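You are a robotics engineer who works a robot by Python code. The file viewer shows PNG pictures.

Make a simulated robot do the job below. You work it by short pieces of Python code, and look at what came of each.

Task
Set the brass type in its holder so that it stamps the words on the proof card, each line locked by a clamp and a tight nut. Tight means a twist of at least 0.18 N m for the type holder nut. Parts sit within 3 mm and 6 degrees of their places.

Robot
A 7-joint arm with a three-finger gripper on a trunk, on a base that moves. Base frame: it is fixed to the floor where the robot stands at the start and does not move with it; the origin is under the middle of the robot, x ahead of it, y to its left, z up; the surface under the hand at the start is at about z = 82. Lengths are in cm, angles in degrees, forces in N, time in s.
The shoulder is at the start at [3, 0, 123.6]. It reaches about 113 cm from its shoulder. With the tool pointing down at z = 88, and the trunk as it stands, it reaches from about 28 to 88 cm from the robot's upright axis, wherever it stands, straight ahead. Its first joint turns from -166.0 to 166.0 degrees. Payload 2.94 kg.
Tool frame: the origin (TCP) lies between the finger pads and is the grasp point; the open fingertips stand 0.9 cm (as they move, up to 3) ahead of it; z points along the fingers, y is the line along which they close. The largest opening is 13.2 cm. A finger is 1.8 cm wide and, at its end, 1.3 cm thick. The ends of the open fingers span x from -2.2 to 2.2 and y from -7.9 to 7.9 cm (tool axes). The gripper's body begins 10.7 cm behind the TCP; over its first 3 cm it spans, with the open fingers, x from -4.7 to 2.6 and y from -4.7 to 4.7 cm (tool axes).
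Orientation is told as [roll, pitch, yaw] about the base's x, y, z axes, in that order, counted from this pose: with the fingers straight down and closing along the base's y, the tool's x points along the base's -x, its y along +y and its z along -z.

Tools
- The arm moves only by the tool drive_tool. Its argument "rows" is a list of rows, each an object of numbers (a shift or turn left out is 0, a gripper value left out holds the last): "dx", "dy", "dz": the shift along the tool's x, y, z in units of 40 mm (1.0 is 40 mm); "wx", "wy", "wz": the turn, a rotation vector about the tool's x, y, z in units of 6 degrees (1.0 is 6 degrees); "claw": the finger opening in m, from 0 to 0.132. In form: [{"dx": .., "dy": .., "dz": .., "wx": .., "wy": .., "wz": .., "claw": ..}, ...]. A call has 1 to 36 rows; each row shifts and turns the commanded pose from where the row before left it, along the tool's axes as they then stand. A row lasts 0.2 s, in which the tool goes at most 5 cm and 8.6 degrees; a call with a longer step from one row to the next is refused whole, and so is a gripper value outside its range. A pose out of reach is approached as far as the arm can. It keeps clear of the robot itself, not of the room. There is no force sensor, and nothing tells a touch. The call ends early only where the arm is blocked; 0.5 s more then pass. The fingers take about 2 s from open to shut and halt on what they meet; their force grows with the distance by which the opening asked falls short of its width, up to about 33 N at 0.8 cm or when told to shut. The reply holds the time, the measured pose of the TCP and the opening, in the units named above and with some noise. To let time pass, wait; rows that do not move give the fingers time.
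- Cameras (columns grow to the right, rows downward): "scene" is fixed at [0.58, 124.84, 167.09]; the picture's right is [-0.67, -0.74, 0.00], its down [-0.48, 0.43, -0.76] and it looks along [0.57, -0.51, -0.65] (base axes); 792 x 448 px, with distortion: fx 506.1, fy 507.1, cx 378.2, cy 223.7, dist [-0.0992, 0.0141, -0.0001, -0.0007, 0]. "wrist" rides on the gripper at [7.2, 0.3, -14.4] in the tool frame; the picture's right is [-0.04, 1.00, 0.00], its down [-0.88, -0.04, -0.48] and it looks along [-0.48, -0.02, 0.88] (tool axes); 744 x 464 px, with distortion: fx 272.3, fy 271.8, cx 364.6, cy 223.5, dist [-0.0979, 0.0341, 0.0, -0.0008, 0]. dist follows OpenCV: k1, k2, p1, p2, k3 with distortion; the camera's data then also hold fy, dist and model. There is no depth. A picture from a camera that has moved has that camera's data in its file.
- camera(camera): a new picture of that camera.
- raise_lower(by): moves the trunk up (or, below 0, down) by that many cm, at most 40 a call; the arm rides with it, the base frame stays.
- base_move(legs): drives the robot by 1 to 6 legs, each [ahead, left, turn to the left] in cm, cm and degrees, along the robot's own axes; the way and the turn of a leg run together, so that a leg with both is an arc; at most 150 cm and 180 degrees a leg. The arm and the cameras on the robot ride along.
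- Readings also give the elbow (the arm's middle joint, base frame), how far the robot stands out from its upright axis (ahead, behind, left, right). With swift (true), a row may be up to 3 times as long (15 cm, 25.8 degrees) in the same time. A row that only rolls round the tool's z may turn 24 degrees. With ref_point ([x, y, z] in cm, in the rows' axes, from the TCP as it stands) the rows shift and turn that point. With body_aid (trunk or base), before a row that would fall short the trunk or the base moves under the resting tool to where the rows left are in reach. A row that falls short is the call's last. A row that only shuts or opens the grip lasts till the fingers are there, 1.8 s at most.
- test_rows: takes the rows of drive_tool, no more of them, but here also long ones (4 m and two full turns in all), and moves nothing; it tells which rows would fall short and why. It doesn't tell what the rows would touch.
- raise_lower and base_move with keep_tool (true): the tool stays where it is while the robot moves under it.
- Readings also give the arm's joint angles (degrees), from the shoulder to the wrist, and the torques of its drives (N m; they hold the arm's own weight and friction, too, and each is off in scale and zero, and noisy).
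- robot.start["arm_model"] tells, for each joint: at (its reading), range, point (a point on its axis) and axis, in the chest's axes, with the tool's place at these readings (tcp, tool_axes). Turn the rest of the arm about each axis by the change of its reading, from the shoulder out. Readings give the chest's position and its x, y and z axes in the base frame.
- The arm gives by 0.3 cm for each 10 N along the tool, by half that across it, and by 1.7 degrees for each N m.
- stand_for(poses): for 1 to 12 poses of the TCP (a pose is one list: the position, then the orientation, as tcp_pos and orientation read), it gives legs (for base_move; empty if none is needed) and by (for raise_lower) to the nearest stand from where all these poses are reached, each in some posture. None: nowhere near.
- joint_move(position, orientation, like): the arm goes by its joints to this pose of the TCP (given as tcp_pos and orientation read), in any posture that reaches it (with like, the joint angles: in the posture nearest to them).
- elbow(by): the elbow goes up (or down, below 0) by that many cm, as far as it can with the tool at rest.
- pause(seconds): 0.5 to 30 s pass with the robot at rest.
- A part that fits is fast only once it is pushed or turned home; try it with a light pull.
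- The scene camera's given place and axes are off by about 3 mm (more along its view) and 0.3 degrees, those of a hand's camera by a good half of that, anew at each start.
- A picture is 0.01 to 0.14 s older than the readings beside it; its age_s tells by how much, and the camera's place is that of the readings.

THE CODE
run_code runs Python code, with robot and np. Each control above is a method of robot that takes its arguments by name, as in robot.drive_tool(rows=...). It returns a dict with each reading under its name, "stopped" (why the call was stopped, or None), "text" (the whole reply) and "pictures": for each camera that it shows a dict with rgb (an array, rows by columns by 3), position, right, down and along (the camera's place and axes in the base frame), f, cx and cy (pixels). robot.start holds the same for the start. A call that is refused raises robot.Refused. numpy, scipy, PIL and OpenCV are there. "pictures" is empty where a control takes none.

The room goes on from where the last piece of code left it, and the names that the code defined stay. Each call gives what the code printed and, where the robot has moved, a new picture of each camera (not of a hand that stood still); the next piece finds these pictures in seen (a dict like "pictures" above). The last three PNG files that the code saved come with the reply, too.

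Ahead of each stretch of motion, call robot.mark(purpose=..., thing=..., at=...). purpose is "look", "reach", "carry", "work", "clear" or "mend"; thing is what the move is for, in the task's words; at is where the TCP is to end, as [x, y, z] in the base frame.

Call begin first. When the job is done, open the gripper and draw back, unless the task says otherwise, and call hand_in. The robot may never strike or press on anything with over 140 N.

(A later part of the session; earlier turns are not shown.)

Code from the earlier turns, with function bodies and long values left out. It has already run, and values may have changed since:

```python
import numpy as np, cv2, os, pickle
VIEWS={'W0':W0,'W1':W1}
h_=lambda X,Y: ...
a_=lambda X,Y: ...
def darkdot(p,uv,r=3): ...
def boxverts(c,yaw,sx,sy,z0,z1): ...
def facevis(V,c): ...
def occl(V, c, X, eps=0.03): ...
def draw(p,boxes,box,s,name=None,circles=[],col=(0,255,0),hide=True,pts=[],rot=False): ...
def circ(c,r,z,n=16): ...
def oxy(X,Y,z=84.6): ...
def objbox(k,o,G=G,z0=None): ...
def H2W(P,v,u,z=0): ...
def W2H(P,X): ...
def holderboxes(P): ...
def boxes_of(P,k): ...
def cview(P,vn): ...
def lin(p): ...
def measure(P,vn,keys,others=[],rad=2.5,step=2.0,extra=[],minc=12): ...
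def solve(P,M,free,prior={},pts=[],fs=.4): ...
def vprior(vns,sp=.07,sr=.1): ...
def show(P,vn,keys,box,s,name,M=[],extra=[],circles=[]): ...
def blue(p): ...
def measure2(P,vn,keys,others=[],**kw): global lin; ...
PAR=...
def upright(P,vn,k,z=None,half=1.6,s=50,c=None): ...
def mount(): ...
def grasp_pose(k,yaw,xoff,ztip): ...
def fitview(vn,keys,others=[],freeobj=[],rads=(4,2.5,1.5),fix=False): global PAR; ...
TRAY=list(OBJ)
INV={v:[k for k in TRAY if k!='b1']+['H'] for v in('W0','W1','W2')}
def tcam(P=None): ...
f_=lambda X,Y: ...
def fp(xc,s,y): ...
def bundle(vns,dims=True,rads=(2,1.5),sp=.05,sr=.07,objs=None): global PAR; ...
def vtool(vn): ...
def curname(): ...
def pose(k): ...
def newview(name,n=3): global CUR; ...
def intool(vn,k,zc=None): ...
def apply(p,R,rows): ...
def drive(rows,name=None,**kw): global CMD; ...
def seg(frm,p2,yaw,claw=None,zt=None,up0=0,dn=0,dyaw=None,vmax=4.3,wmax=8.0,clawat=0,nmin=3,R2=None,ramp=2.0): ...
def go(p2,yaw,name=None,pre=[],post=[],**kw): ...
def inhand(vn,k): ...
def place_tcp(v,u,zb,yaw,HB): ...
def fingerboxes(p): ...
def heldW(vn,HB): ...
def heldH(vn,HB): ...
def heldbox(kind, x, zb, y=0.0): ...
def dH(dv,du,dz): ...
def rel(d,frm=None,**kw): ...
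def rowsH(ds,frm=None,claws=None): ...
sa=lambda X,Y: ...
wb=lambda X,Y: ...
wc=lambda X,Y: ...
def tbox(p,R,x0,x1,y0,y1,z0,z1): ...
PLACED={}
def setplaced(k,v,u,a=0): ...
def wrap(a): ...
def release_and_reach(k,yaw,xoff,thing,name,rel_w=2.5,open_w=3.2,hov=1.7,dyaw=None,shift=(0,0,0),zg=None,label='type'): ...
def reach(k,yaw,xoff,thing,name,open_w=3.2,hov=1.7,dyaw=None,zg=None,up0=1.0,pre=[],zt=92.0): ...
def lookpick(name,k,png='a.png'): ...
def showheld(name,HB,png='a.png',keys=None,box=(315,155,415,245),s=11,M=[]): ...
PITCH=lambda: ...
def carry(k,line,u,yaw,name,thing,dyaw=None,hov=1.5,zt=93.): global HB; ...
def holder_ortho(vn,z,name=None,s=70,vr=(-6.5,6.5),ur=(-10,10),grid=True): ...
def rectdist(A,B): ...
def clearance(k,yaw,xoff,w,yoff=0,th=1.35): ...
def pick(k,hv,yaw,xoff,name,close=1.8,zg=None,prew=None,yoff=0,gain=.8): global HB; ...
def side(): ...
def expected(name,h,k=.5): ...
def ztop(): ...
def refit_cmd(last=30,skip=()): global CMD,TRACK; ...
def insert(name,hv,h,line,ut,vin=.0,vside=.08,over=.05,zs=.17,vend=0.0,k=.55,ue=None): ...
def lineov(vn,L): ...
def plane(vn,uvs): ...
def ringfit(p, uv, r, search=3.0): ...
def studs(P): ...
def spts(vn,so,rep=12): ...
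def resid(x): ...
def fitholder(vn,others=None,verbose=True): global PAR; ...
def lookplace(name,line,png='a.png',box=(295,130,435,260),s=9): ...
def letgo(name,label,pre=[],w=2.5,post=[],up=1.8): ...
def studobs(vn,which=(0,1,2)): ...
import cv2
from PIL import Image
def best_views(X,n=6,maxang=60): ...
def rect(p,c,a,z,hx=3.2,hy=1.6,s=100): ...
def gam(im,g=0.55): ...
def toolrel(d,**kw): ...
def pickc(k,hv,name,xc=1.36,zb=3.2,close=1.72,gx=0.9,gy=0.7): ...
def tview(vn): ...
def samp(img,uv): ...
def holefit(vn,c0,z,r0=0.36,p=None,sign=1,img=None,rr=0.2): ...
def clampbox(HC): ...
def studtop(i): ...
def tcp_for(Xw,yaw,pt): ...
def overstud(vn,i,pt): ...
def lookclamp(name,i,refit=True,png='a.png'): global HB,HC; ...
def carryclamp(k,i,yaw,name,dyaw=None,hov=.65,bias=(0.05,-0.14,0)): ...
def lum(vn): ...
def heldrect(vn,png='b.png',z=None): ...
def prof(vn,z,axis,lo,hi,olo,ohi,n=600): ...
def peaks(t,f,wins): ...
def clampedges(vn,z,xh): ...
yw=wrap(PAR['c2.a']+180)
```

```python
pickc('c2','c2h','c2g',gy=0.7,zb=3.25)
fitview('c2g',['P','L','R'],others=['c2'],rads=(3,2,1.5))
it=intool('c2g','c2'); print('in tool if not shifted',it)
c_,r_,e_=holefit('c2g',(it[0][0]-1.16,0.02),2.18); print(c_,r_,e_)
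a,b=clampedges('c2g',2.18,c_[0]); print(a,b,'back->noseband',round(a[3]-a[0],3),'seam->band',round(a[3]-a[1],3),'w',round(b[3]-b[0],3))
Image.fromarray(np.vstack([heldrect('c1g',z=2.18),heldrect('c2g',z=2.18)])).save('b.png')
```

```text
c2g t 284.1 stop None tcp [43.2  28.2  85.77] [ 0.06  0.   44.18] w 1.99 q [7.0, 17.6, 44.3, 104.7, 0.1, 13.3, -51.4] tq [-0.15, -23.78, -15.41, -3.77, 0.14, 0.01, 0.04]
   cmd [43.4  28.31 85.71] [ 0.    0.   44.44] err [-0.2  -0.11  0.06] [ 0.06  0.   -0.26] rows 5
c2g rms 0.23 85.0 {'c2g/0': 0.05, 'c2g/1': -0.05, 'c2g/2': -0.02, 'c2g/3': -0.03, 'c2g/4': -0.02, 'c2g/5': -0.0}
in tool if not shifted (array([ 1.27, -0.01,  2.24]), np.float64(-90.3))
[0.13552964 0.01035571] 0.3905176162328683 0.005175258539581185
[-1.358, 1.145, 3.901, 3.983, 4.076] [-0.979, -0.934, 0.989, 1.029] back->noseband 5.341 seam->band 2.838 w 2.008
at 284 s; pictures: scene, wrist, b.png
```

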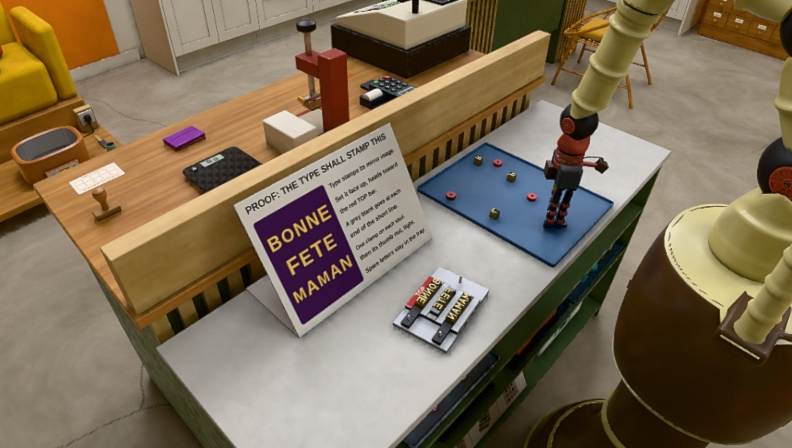

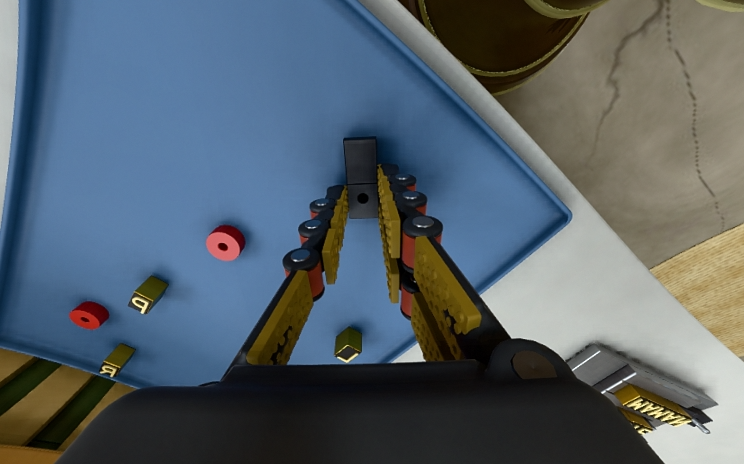

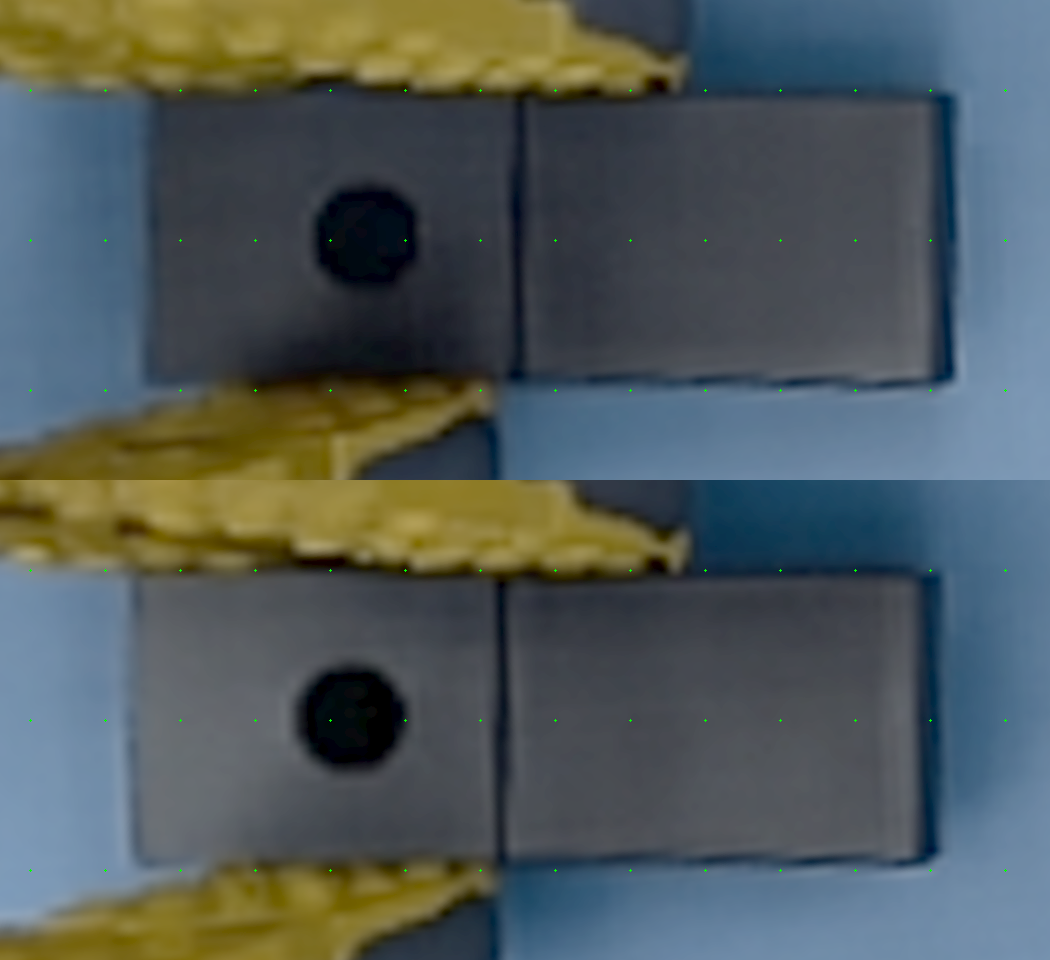

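```python
ZCT=2.19
c_,r_,e_=holefit('c2g',(0.13,0.02),ZCT)
HC=np.array([c_[0],c_[1],ZCT+PAR['cz']+0.03]); HB=clampbox(HC)
d=carryclamp('c2',1,PAR['H.a']-90,'c2p',hov=.65,bias=(0.02,0.04,0))
showheld('c2p',HB,png='c.png',keys=['H']+list(PLACED),box=(275,75,455,235),s=7)
```

```text
c2p t 288.3 stop None tcp [45.33 60.44 89.08] [  0.09  -0.14 -76.65] w 1.99 q [-31.6, 22.6, 37.8, 94.5, -0.4, 24.7, 108.5] tq [0.08, -28.15, -18.17, -6.52, 0.23, 0.0, -0.03]
   cmd [45.46 60.67 88.99] [  0.     0.   -76.42] err [-0.13 -0.22  0.09] [ 0.09 -0.14 -0.24] rows 19
c2p rms 0.38 [0.04, 0.02, 0.05, 0.0, -0.05, 0.01] studs []
hole-stud (v,u,z) [-0.137 -0.227  0.791] vis-cmd inH [-0.12 -0.18  0.14] [  0.13  -0.15 -76.64]
at 288 s; pictures: scene, wrist, a.png, c.png
```

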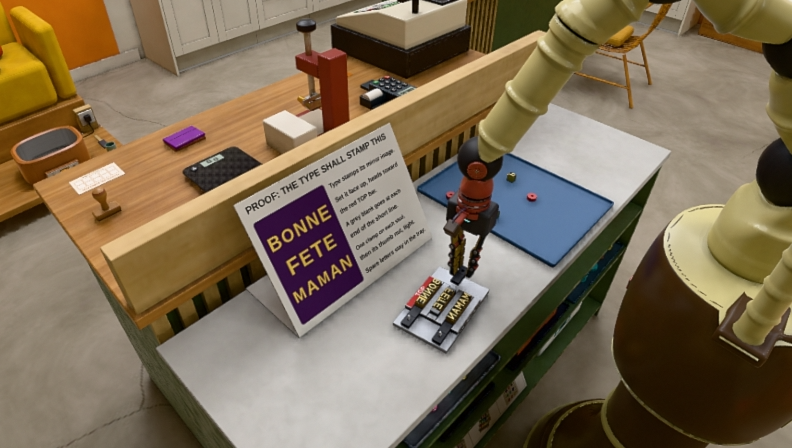

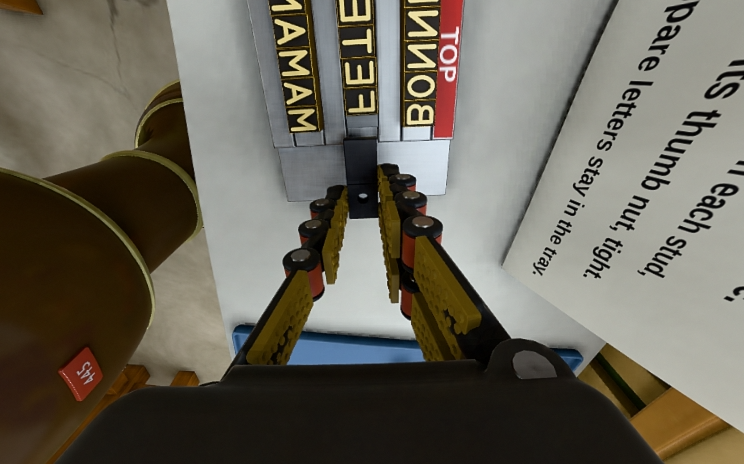

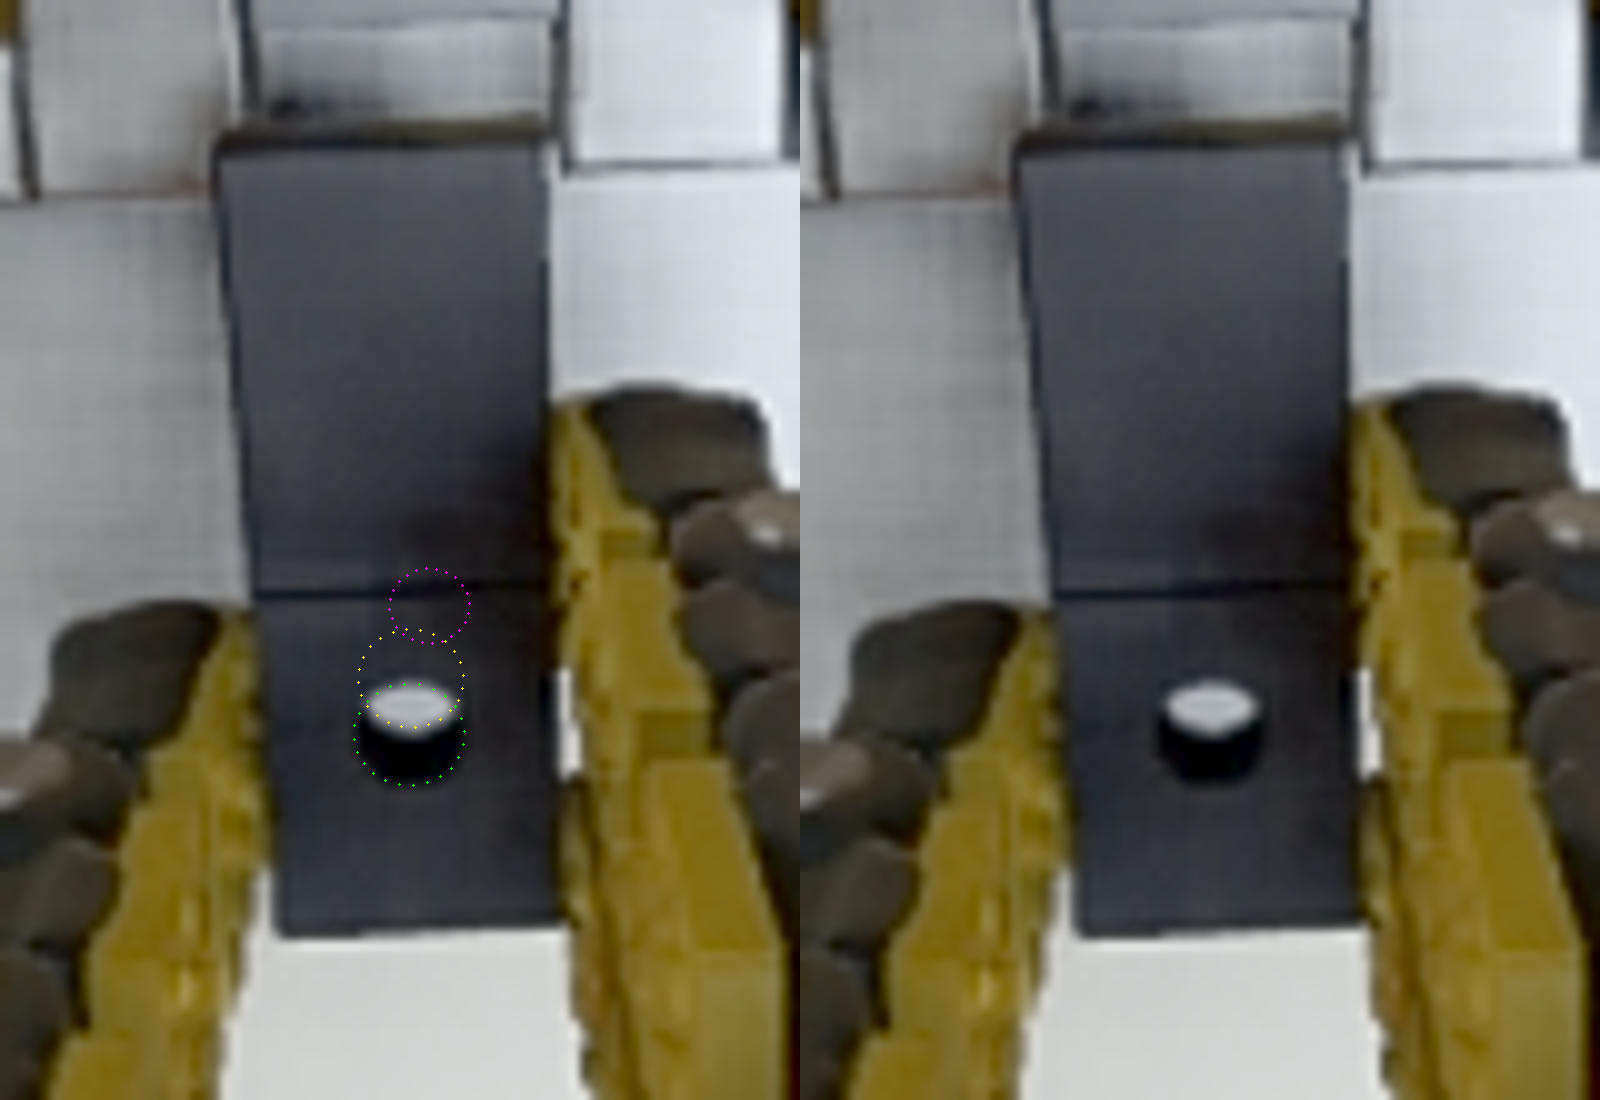

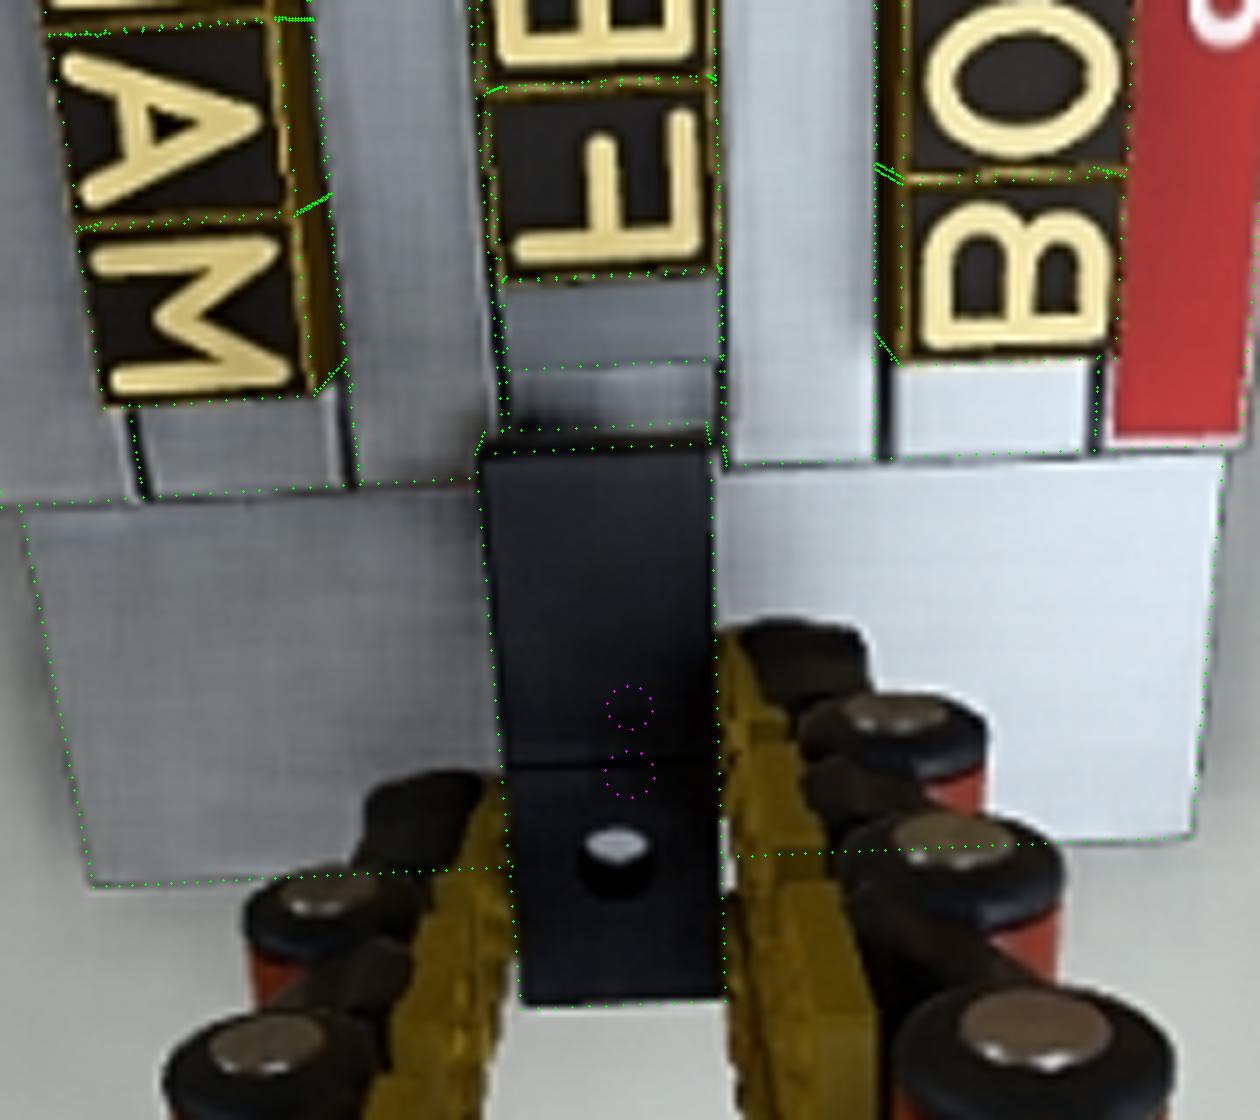

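```python
drive(rowsH([(0.08,0.13,-0.2),(0.04,0.06,-0.25),(0,0,-0.15)]),'c2q')
d=lookclamp('c2q',1)
```

```text
c2q t 289.3 stop None tcp [45.36 60.68 88.53] [  0.08  -0.19 -76.48] w 1.99 q [-31.7, 24.7, 35.6, 95.4, -0.3, 23.9, 108.5] tq [0.43, -28.61, -17.86, -6.63, 0.23, -0.09, -0.05]
   cmd [45.53 60.88 88.39] [  0.     0.   -76.42] err [-0.17 -0.2   0.15] [ 0.08 -0.19 -0.07] rows 3
c2q rms 0.4 [0.07, 0.03, -0.06, 0.02, -0.05, 0.07] studs []
hole-stud (v,u,z) [-0.015 -0.007  0.136] vis-cmd inH [-0.12 -0.15  0.09] [  0.13  -0.19 -76.41]
at 289 s; pictures: scene, wrist, a.png
```

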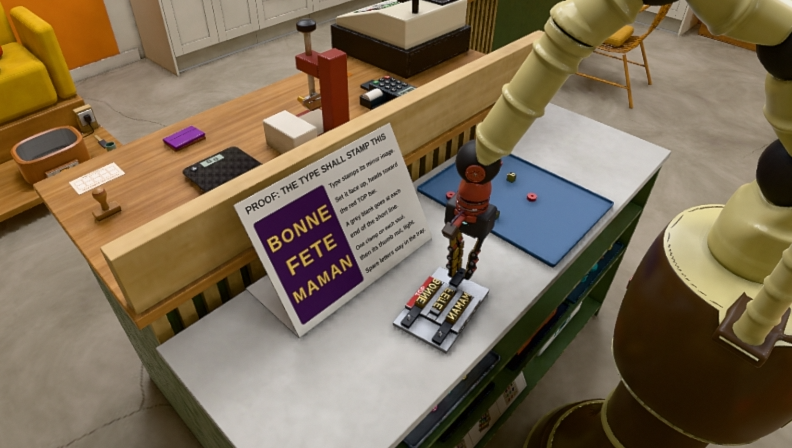

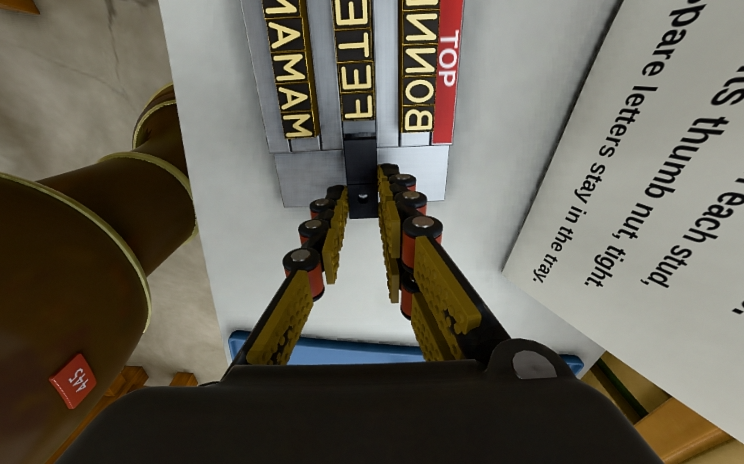

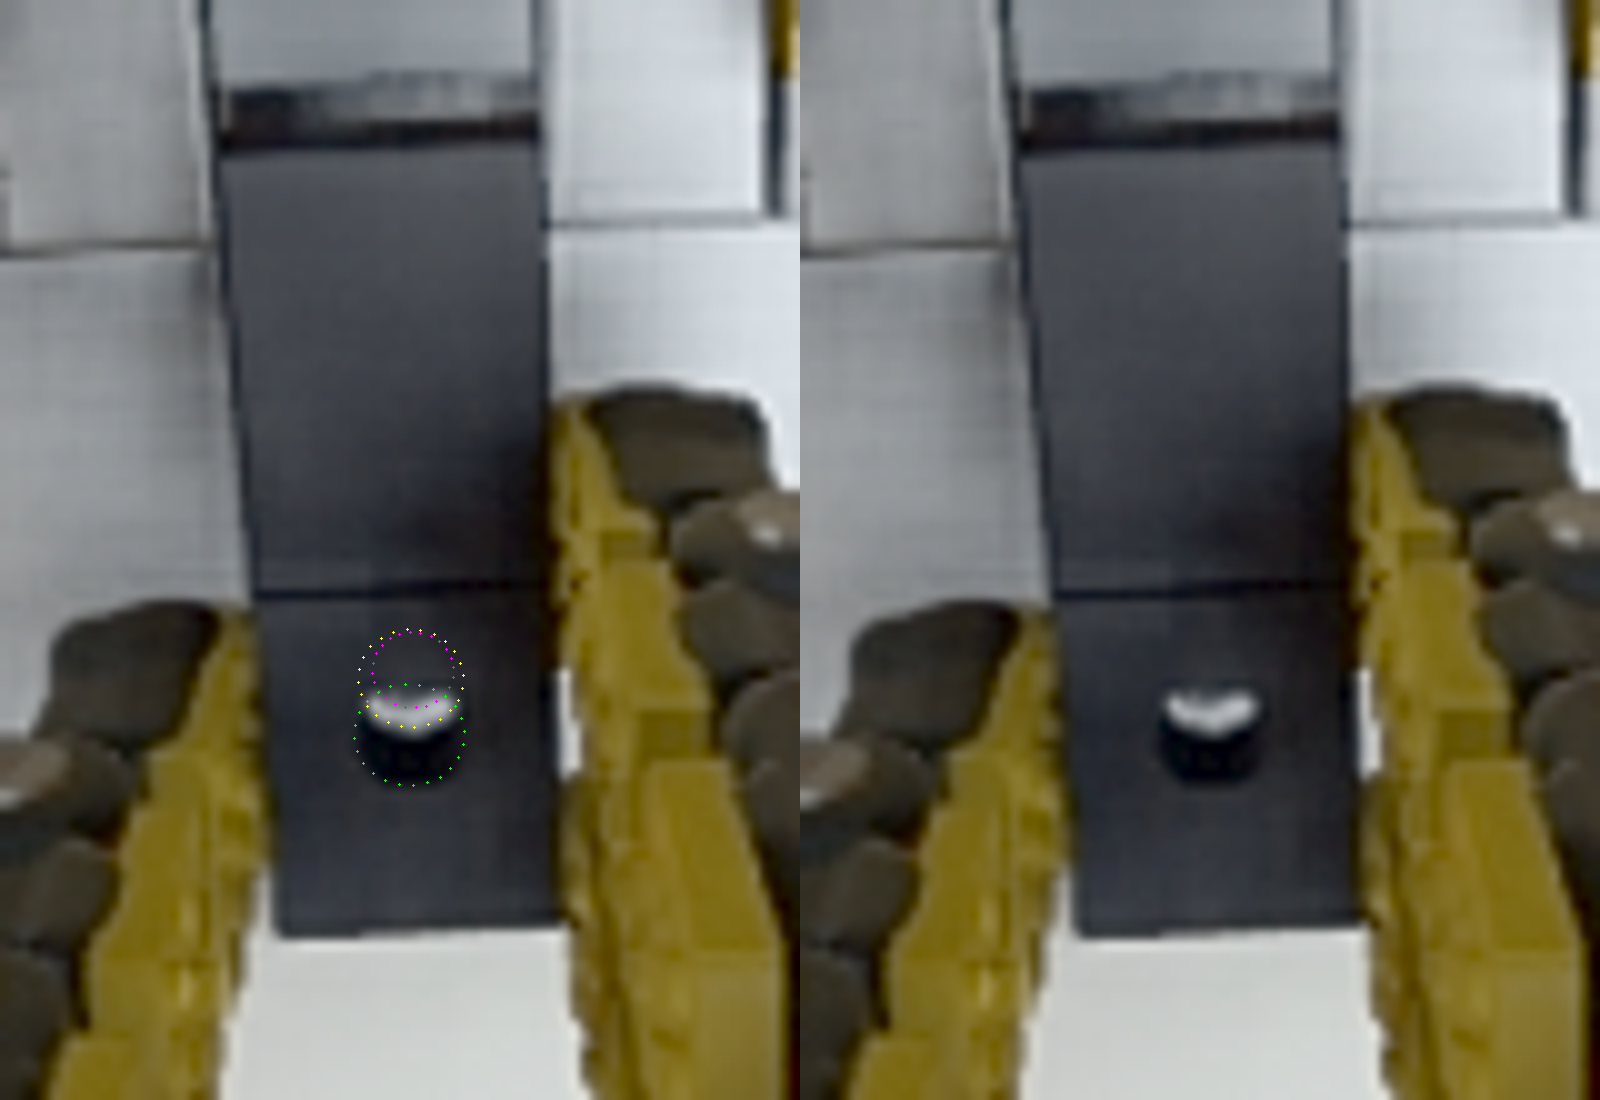

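```python
drive(rowsH([(0.01,0.04,-0.1),(0,0,-0.17),(0,0,-0.15),(0,0,-0.13)]),'c2q2')
d=lookclamp('c2q2',1)
```

```text
c2q2 t 290.3 stop None tcp [45.55 60.78 87.91] [  0.2   -0.14 -76.57] w 1.99 q [-31.7, 25.3, 35.8, 95.0, -0.2, 23.5, 108.5] tq [0.17, -27.95, -18.33, -7.28, 0.21, -0.26, -0.04]
   cmd [45.53 60.92 87.84] [  0.     0.   -76.42] err [ 0.03 -0.14  0.07] [ 0.2  -0.14 -0.15] rows 4
c2q2 rms 0.38 [-0.04, -0.01, 0.01, -0.01, -0.05, 0.02] studs []
hole-stud (v,u,z) [ 0.087  0.036 -0.418] vis-cmd inH [-0.04 -0.15  0.08] [  0.25  -0.16 -76.55]
at 290 s; pictures: scene, wrist, a.png
```

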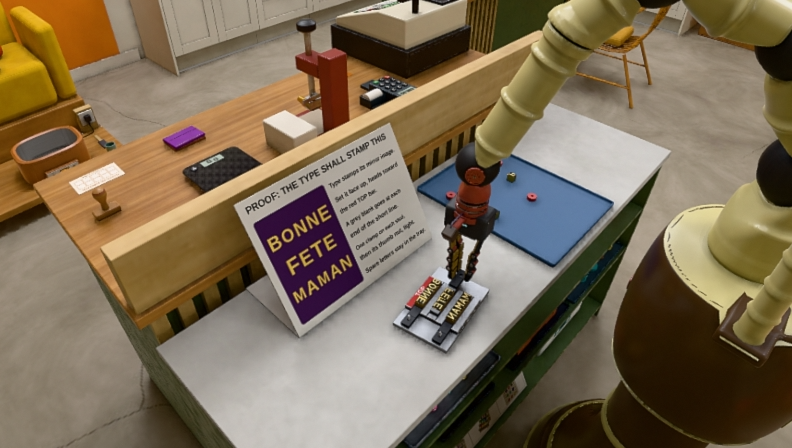

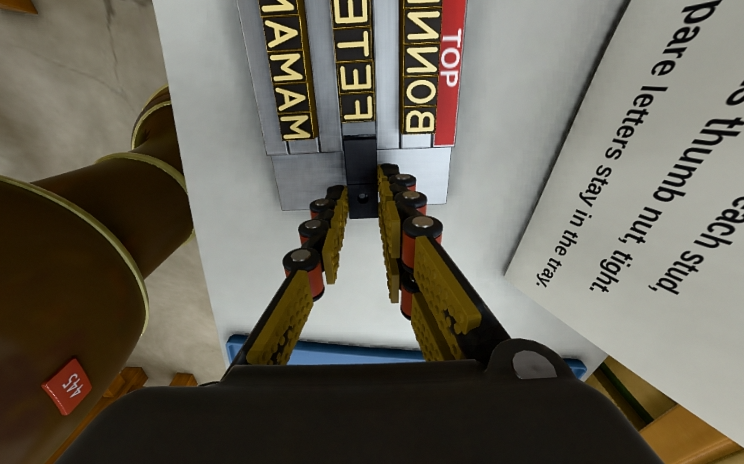

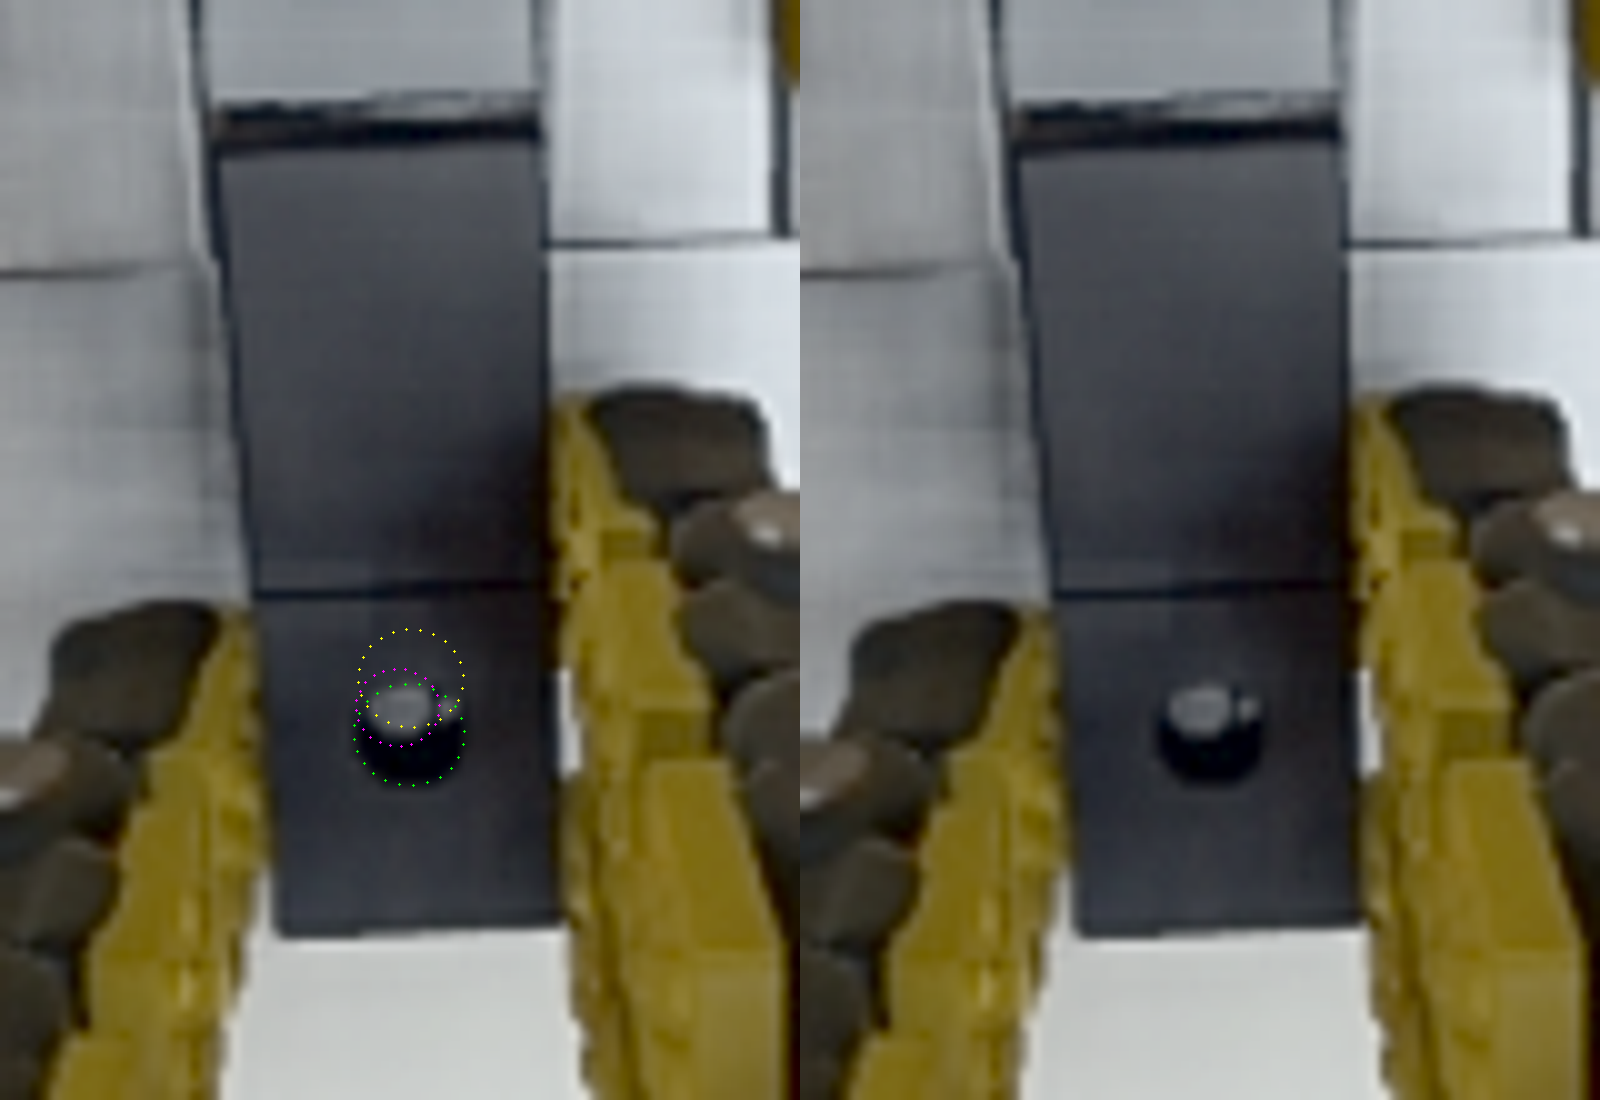

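```python
drive(rowsH([(-0.03,-0.01,-0.3),(0,0,-0.45),(0,0,-0.45),(0,0,-0.3),(0,0,-0.15),(0,0,-0.06)]),'c2s')
d=lookclamp('c2s',1)
```

```text
c2s t 291.5 stop None tcp [45.55 60.97 86.42] [ 2.200e-01 -3.000e-02 -7.652e+01] w 1.99 q [-31.8, 26.9, 36.5, 94.1, -0.2, 22.1, 108.5] tq [0.88, -25.07, -15.97, -5.6, 0.14, -0.05, -0.02]
   cmd [45.5  60.9  86.13] [  0.     0.   -76.42] err [0.05 0.07 0.3 ] [ 0.22 -0.03 -0.1 ] rows 6
c2s rms 0.37 [-0.08, -0.11, 0.02, -0.04, -0.01, -0.01] studs [(1, [0.2, 0.1])]
hole-stud (v,u,z) [ 0.052  0.134 -1.886] vis-cmd inH [-0.04 -0.04  0.32] [ 2.200e-01 -7.000e-02 -7.653e+01]
at 292 s; pictures: scene, wrist, a.png
```

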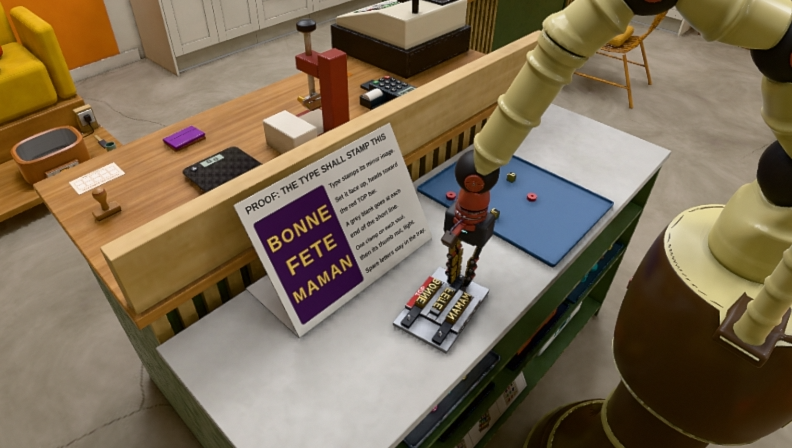

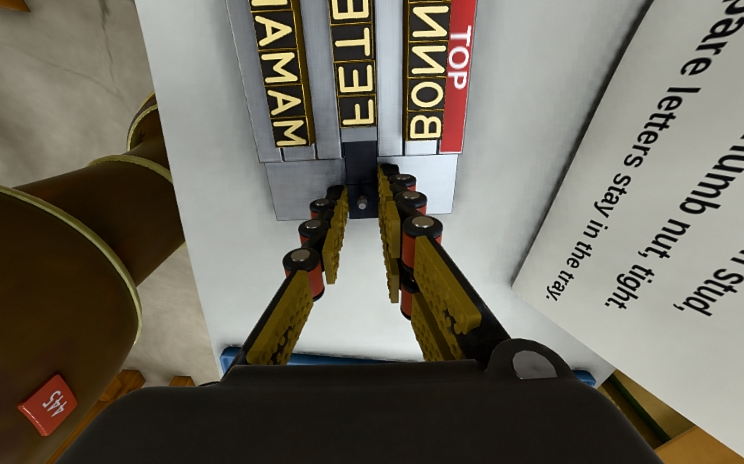

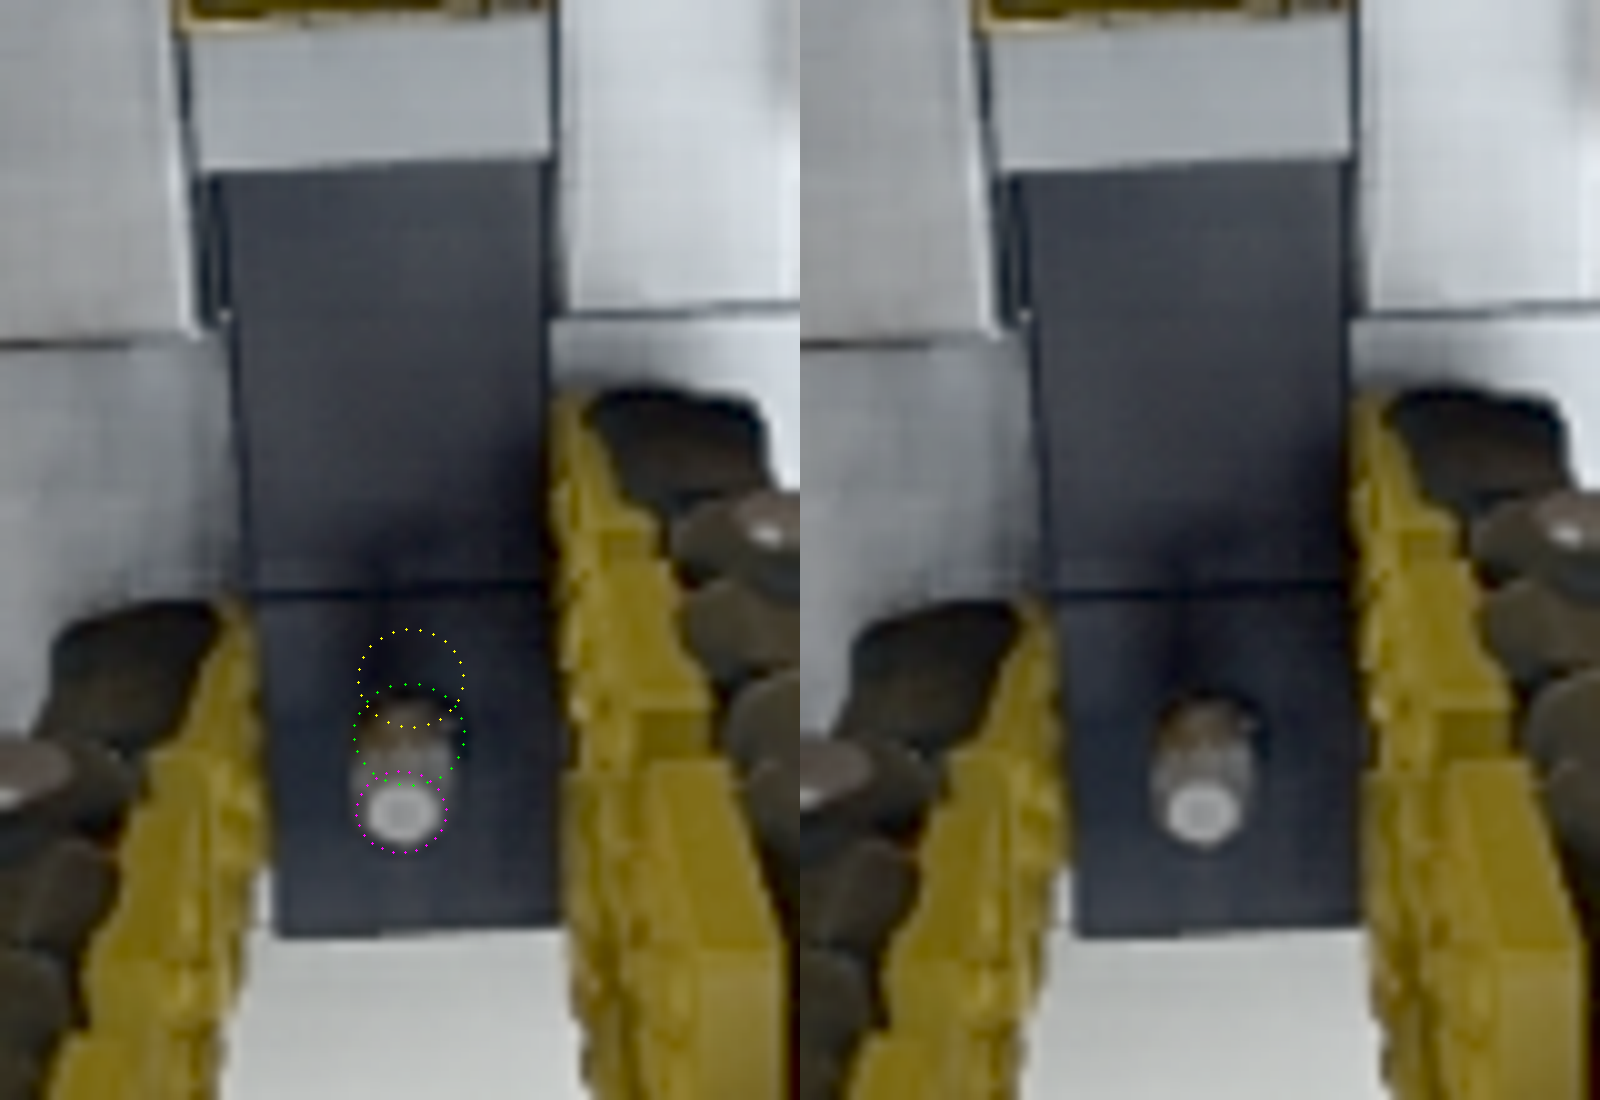

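```python
NUT={'n1':np.array([68.1,38.8]),'n2':np.array([52.9,22.7]),'n3':np.array([69.0,16.9])}
tiles=[];NV={}
for k,c in NUT.items():
    bv=best_views([c[0],c[1],83.6],40)
    sel=bv[:3]+[b for b in bv if b[3]>42][:2]
    NV[k]=[b[1] for b in bv]
    print(k,[(b[1],b[3]) for b in bv])
    row=[]
    for b in sel[:5]:
        im=rect(cview(PAR,b[1]),c,0,83.6,hx=2.2,hy=2.2,s=70).copy()
        for xx in np.arange(-2,2.01,1):
            for yy in np.arange(-2,2.01,1): cv2.circle(im,(int((xx+2.2)*70),int((2.2-yy)*70)),1,(0,255,0),-1)
        cv2.putText(im,k+b[1],(5,15),0,.5,(255,255,0)); row.append(im)
    while len(row)<5: row.append(np.zeros_like(row[0]))
    tiles.append(np.hstack(row))
Image.fromarray(np.vstack(tiles)).save('a.png')
```

```text
n1 [('M2g', 5), ('M2h', 5), ('c3g', 35), ('c3h', 34), ('Bg', 47), ('c1g', 52), ('Bh', 45), ('c1h', 50), ('A2h', 56), ('N2g', 63), ('N2h', 61)]
n2 [('c1h', 7), ('N2g', 34), ('N1g', 36), ('c2g', 43), ('N2h', 32), ('N1h', 34), ('E1g', 42), ('Og', 43), ('Tg', 43), ('E1h', 40), ('W5', 41), ('W4', 41), ('Oh', 40), ('Th', 41), ('N3g', 47), ('N3h', 45), ('N3i', 46), ('W3', 43), ('M2g', 51), ('A1g', 53), ('M2h', 49), ('A1h', 50), ('W2', 38), ('W1', 48)]
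n3 [('Bg', 10), ('Og', 12), ('Bh', 9), ('Oh', 11), ('M1g', 47), ('M1h', 44), ('E2g', 52), ('E2h', 49), ('N1g', 57), ('N1h', 55), ('c2g', 63), ('c2h', 60), ('N3h', 59), ('N3i', 60), ('W3', 59), ('W2', 52), ('W1', 55)]
at 292 s; pictures: a.png
```

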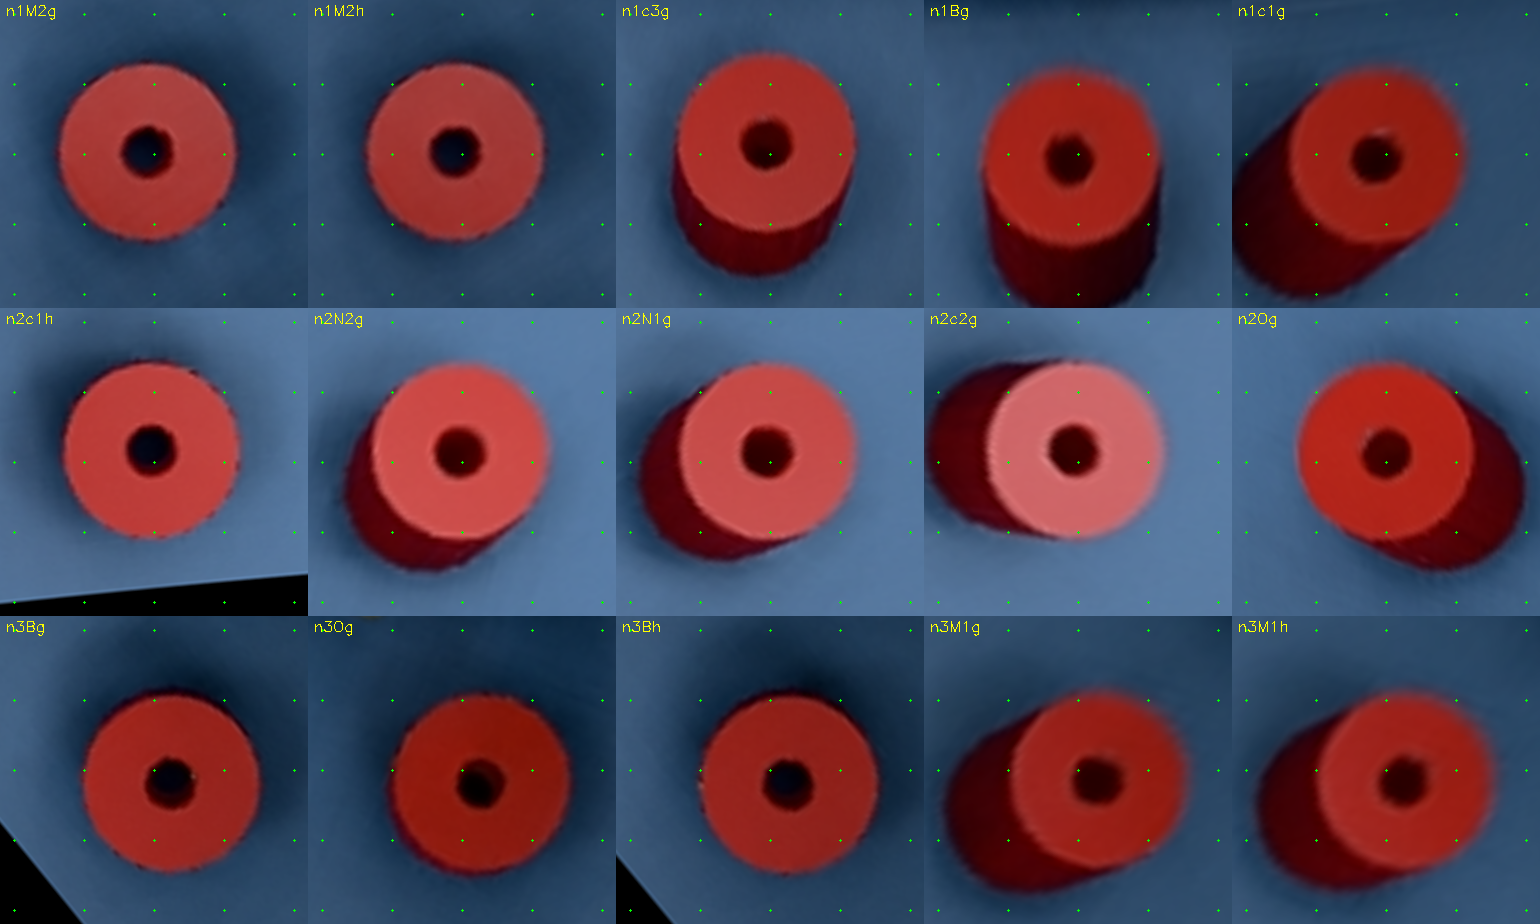

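```python
NUT={'n1':np.array([68.01,38.82]),'n2':np.array([52.86,22.86]),'n3':np.array([69.25,16.72])}
ZN=83.58
def red(vn):
    im=np.asarray(VIEWS[vn]['rgb'],float); return im[...,0]
def nutfit_world(vn,c0,z=ZN):
    p=cview(PAR,vn)
    # coarse: centroid of bright red
    im=rect(p,c0,0,z,hx=2.5,hy=2.5,s=30).astype(float)
    m=(im[...,0]>im[...,2]+40)&(im[...,0]>0.75*np.percentile(im[...,0],92))
    ys,xs=np.nonzero(m); c=np.array([c0[0]+(xs.mean()+.5)/30-2.5,c0[1]-((ys.mean()+.5)/30-2.5)])
    ch,rh,eh=holefit(vn,c,z,p=p,img=red(vn))
    co,ro,eo=holefit(vn,ch,z,r0=1.25,p=p,img=red(vn),sign=-1)
    return ch,rh,co,ro,eh,eo
def reachnut(k,yaw,name,hov=1.7,dyaw=None,bias=(0,0.18),zt=92.0,up0=1.0):
    c=NUT[k]; g=np.array([c[0],c[1],PAR['zt']+3.22])
    robot.mark(purpose='reach',thing='thumb nut',at=np.round(g,1).tolist())
    go(g+[bias[0],bias[1],hov],yaw,name=name,up0=up0,dn=1.0,zt=zt,claw=3.5,clawat=3,dyaw=dyaw)
    return looknut(k,name)
def looknut(k,name):
    INV[name]=list(TRAY)
    try: fitview(name,['L','P','R'],rads=(3,2,1.5))
    except Exception as e: print('fit',e)
    ch,rh,co,ro,eh,eo=nutfit_world(name,NUT[k]); print('hole',np.round(ch,2),round(rh,3),'outer',np.round(co,2),round(ro,3),round(eh,3),round(eo,3))
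    p,R=vtool(name); t=R.T@(np.array([ch[0],ch[1],ZN])-p); print('nut top in tool',np.round(t,2))
    im=rect(tview(name),(0,0),0,t[2],hx=3,hy=3,s=130).copy()
    cv2.circle(im,(int((t[0]+3)*130),int((3-t[1])*130)),int(1.25*130),(0,255,0),1)
    Image.fromarray(im).save('a.png')
    return t
letgo('c2r','clamp',w=2.7,up=2.2)
Image.fromarray(gam(np.asarray(VIEWS['c2r']['rgb']),.7)[60:240,250:470]).resize((1100,900),Image.BICUBIC).save('b.png')
t=reachnut('n1',100,'n1h',dyaw=176.42)
```

```text
c2r t 293.3 stop None tcp [45.53 60.83 88.35] [  0.16  -0.11 -76.56] w 2.65 q [-31.8, 24.8, 35.8, 95.3, -0.2, 23.7, 108.5] tq [0.17, -27.41, -18.14, -6.71, 0.17, 0.06, -0.01]
   cmd [45.5  60.9  88.33] [  0.     0.   -76.42] err [ 0.03 -0.07  0.03] [ 0.16 -0.11 -0.14] rows 5
c2r rms 0.37 [-0.1, 0.03, 0.05, -0.0, -0.01, 0.03] studs [(1, [0.3, -0.3])]
n1h t 298.8 stop None tcp [67.99 38.84 87.48] [ 0.42  0.12 99.96] w 3.47 q [-4.8, 42.3, 26.8, 72.2, -0.1, 38.6, -95.0] tq [0.73, -35.72, -20.71, -8.89, 0.09, 0.04, 0.03]
   cmd [68.01 39.   87.47] [  0.   0. 100.] err [-0.02 -0.16  0.01] [ 0.42  0.12 -0.04] rows 25
n1h rms 0.17 52.0 {'n1h/0': -0.01, 'n1h/1': 0.1, 'n1h/2': 0.02, 'n1h/3': 0.07, 'n1h/4': 0.02, 'n1h/5': -0.05}
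hole [68.04 38.82] 0.364 outer [68.03 38.82] 1.261 0.007 0.01
nut top in tool [ 0.14 -0.06  3.93]
at 299 s; pictures: scene, wrist, b.png, a.png
```

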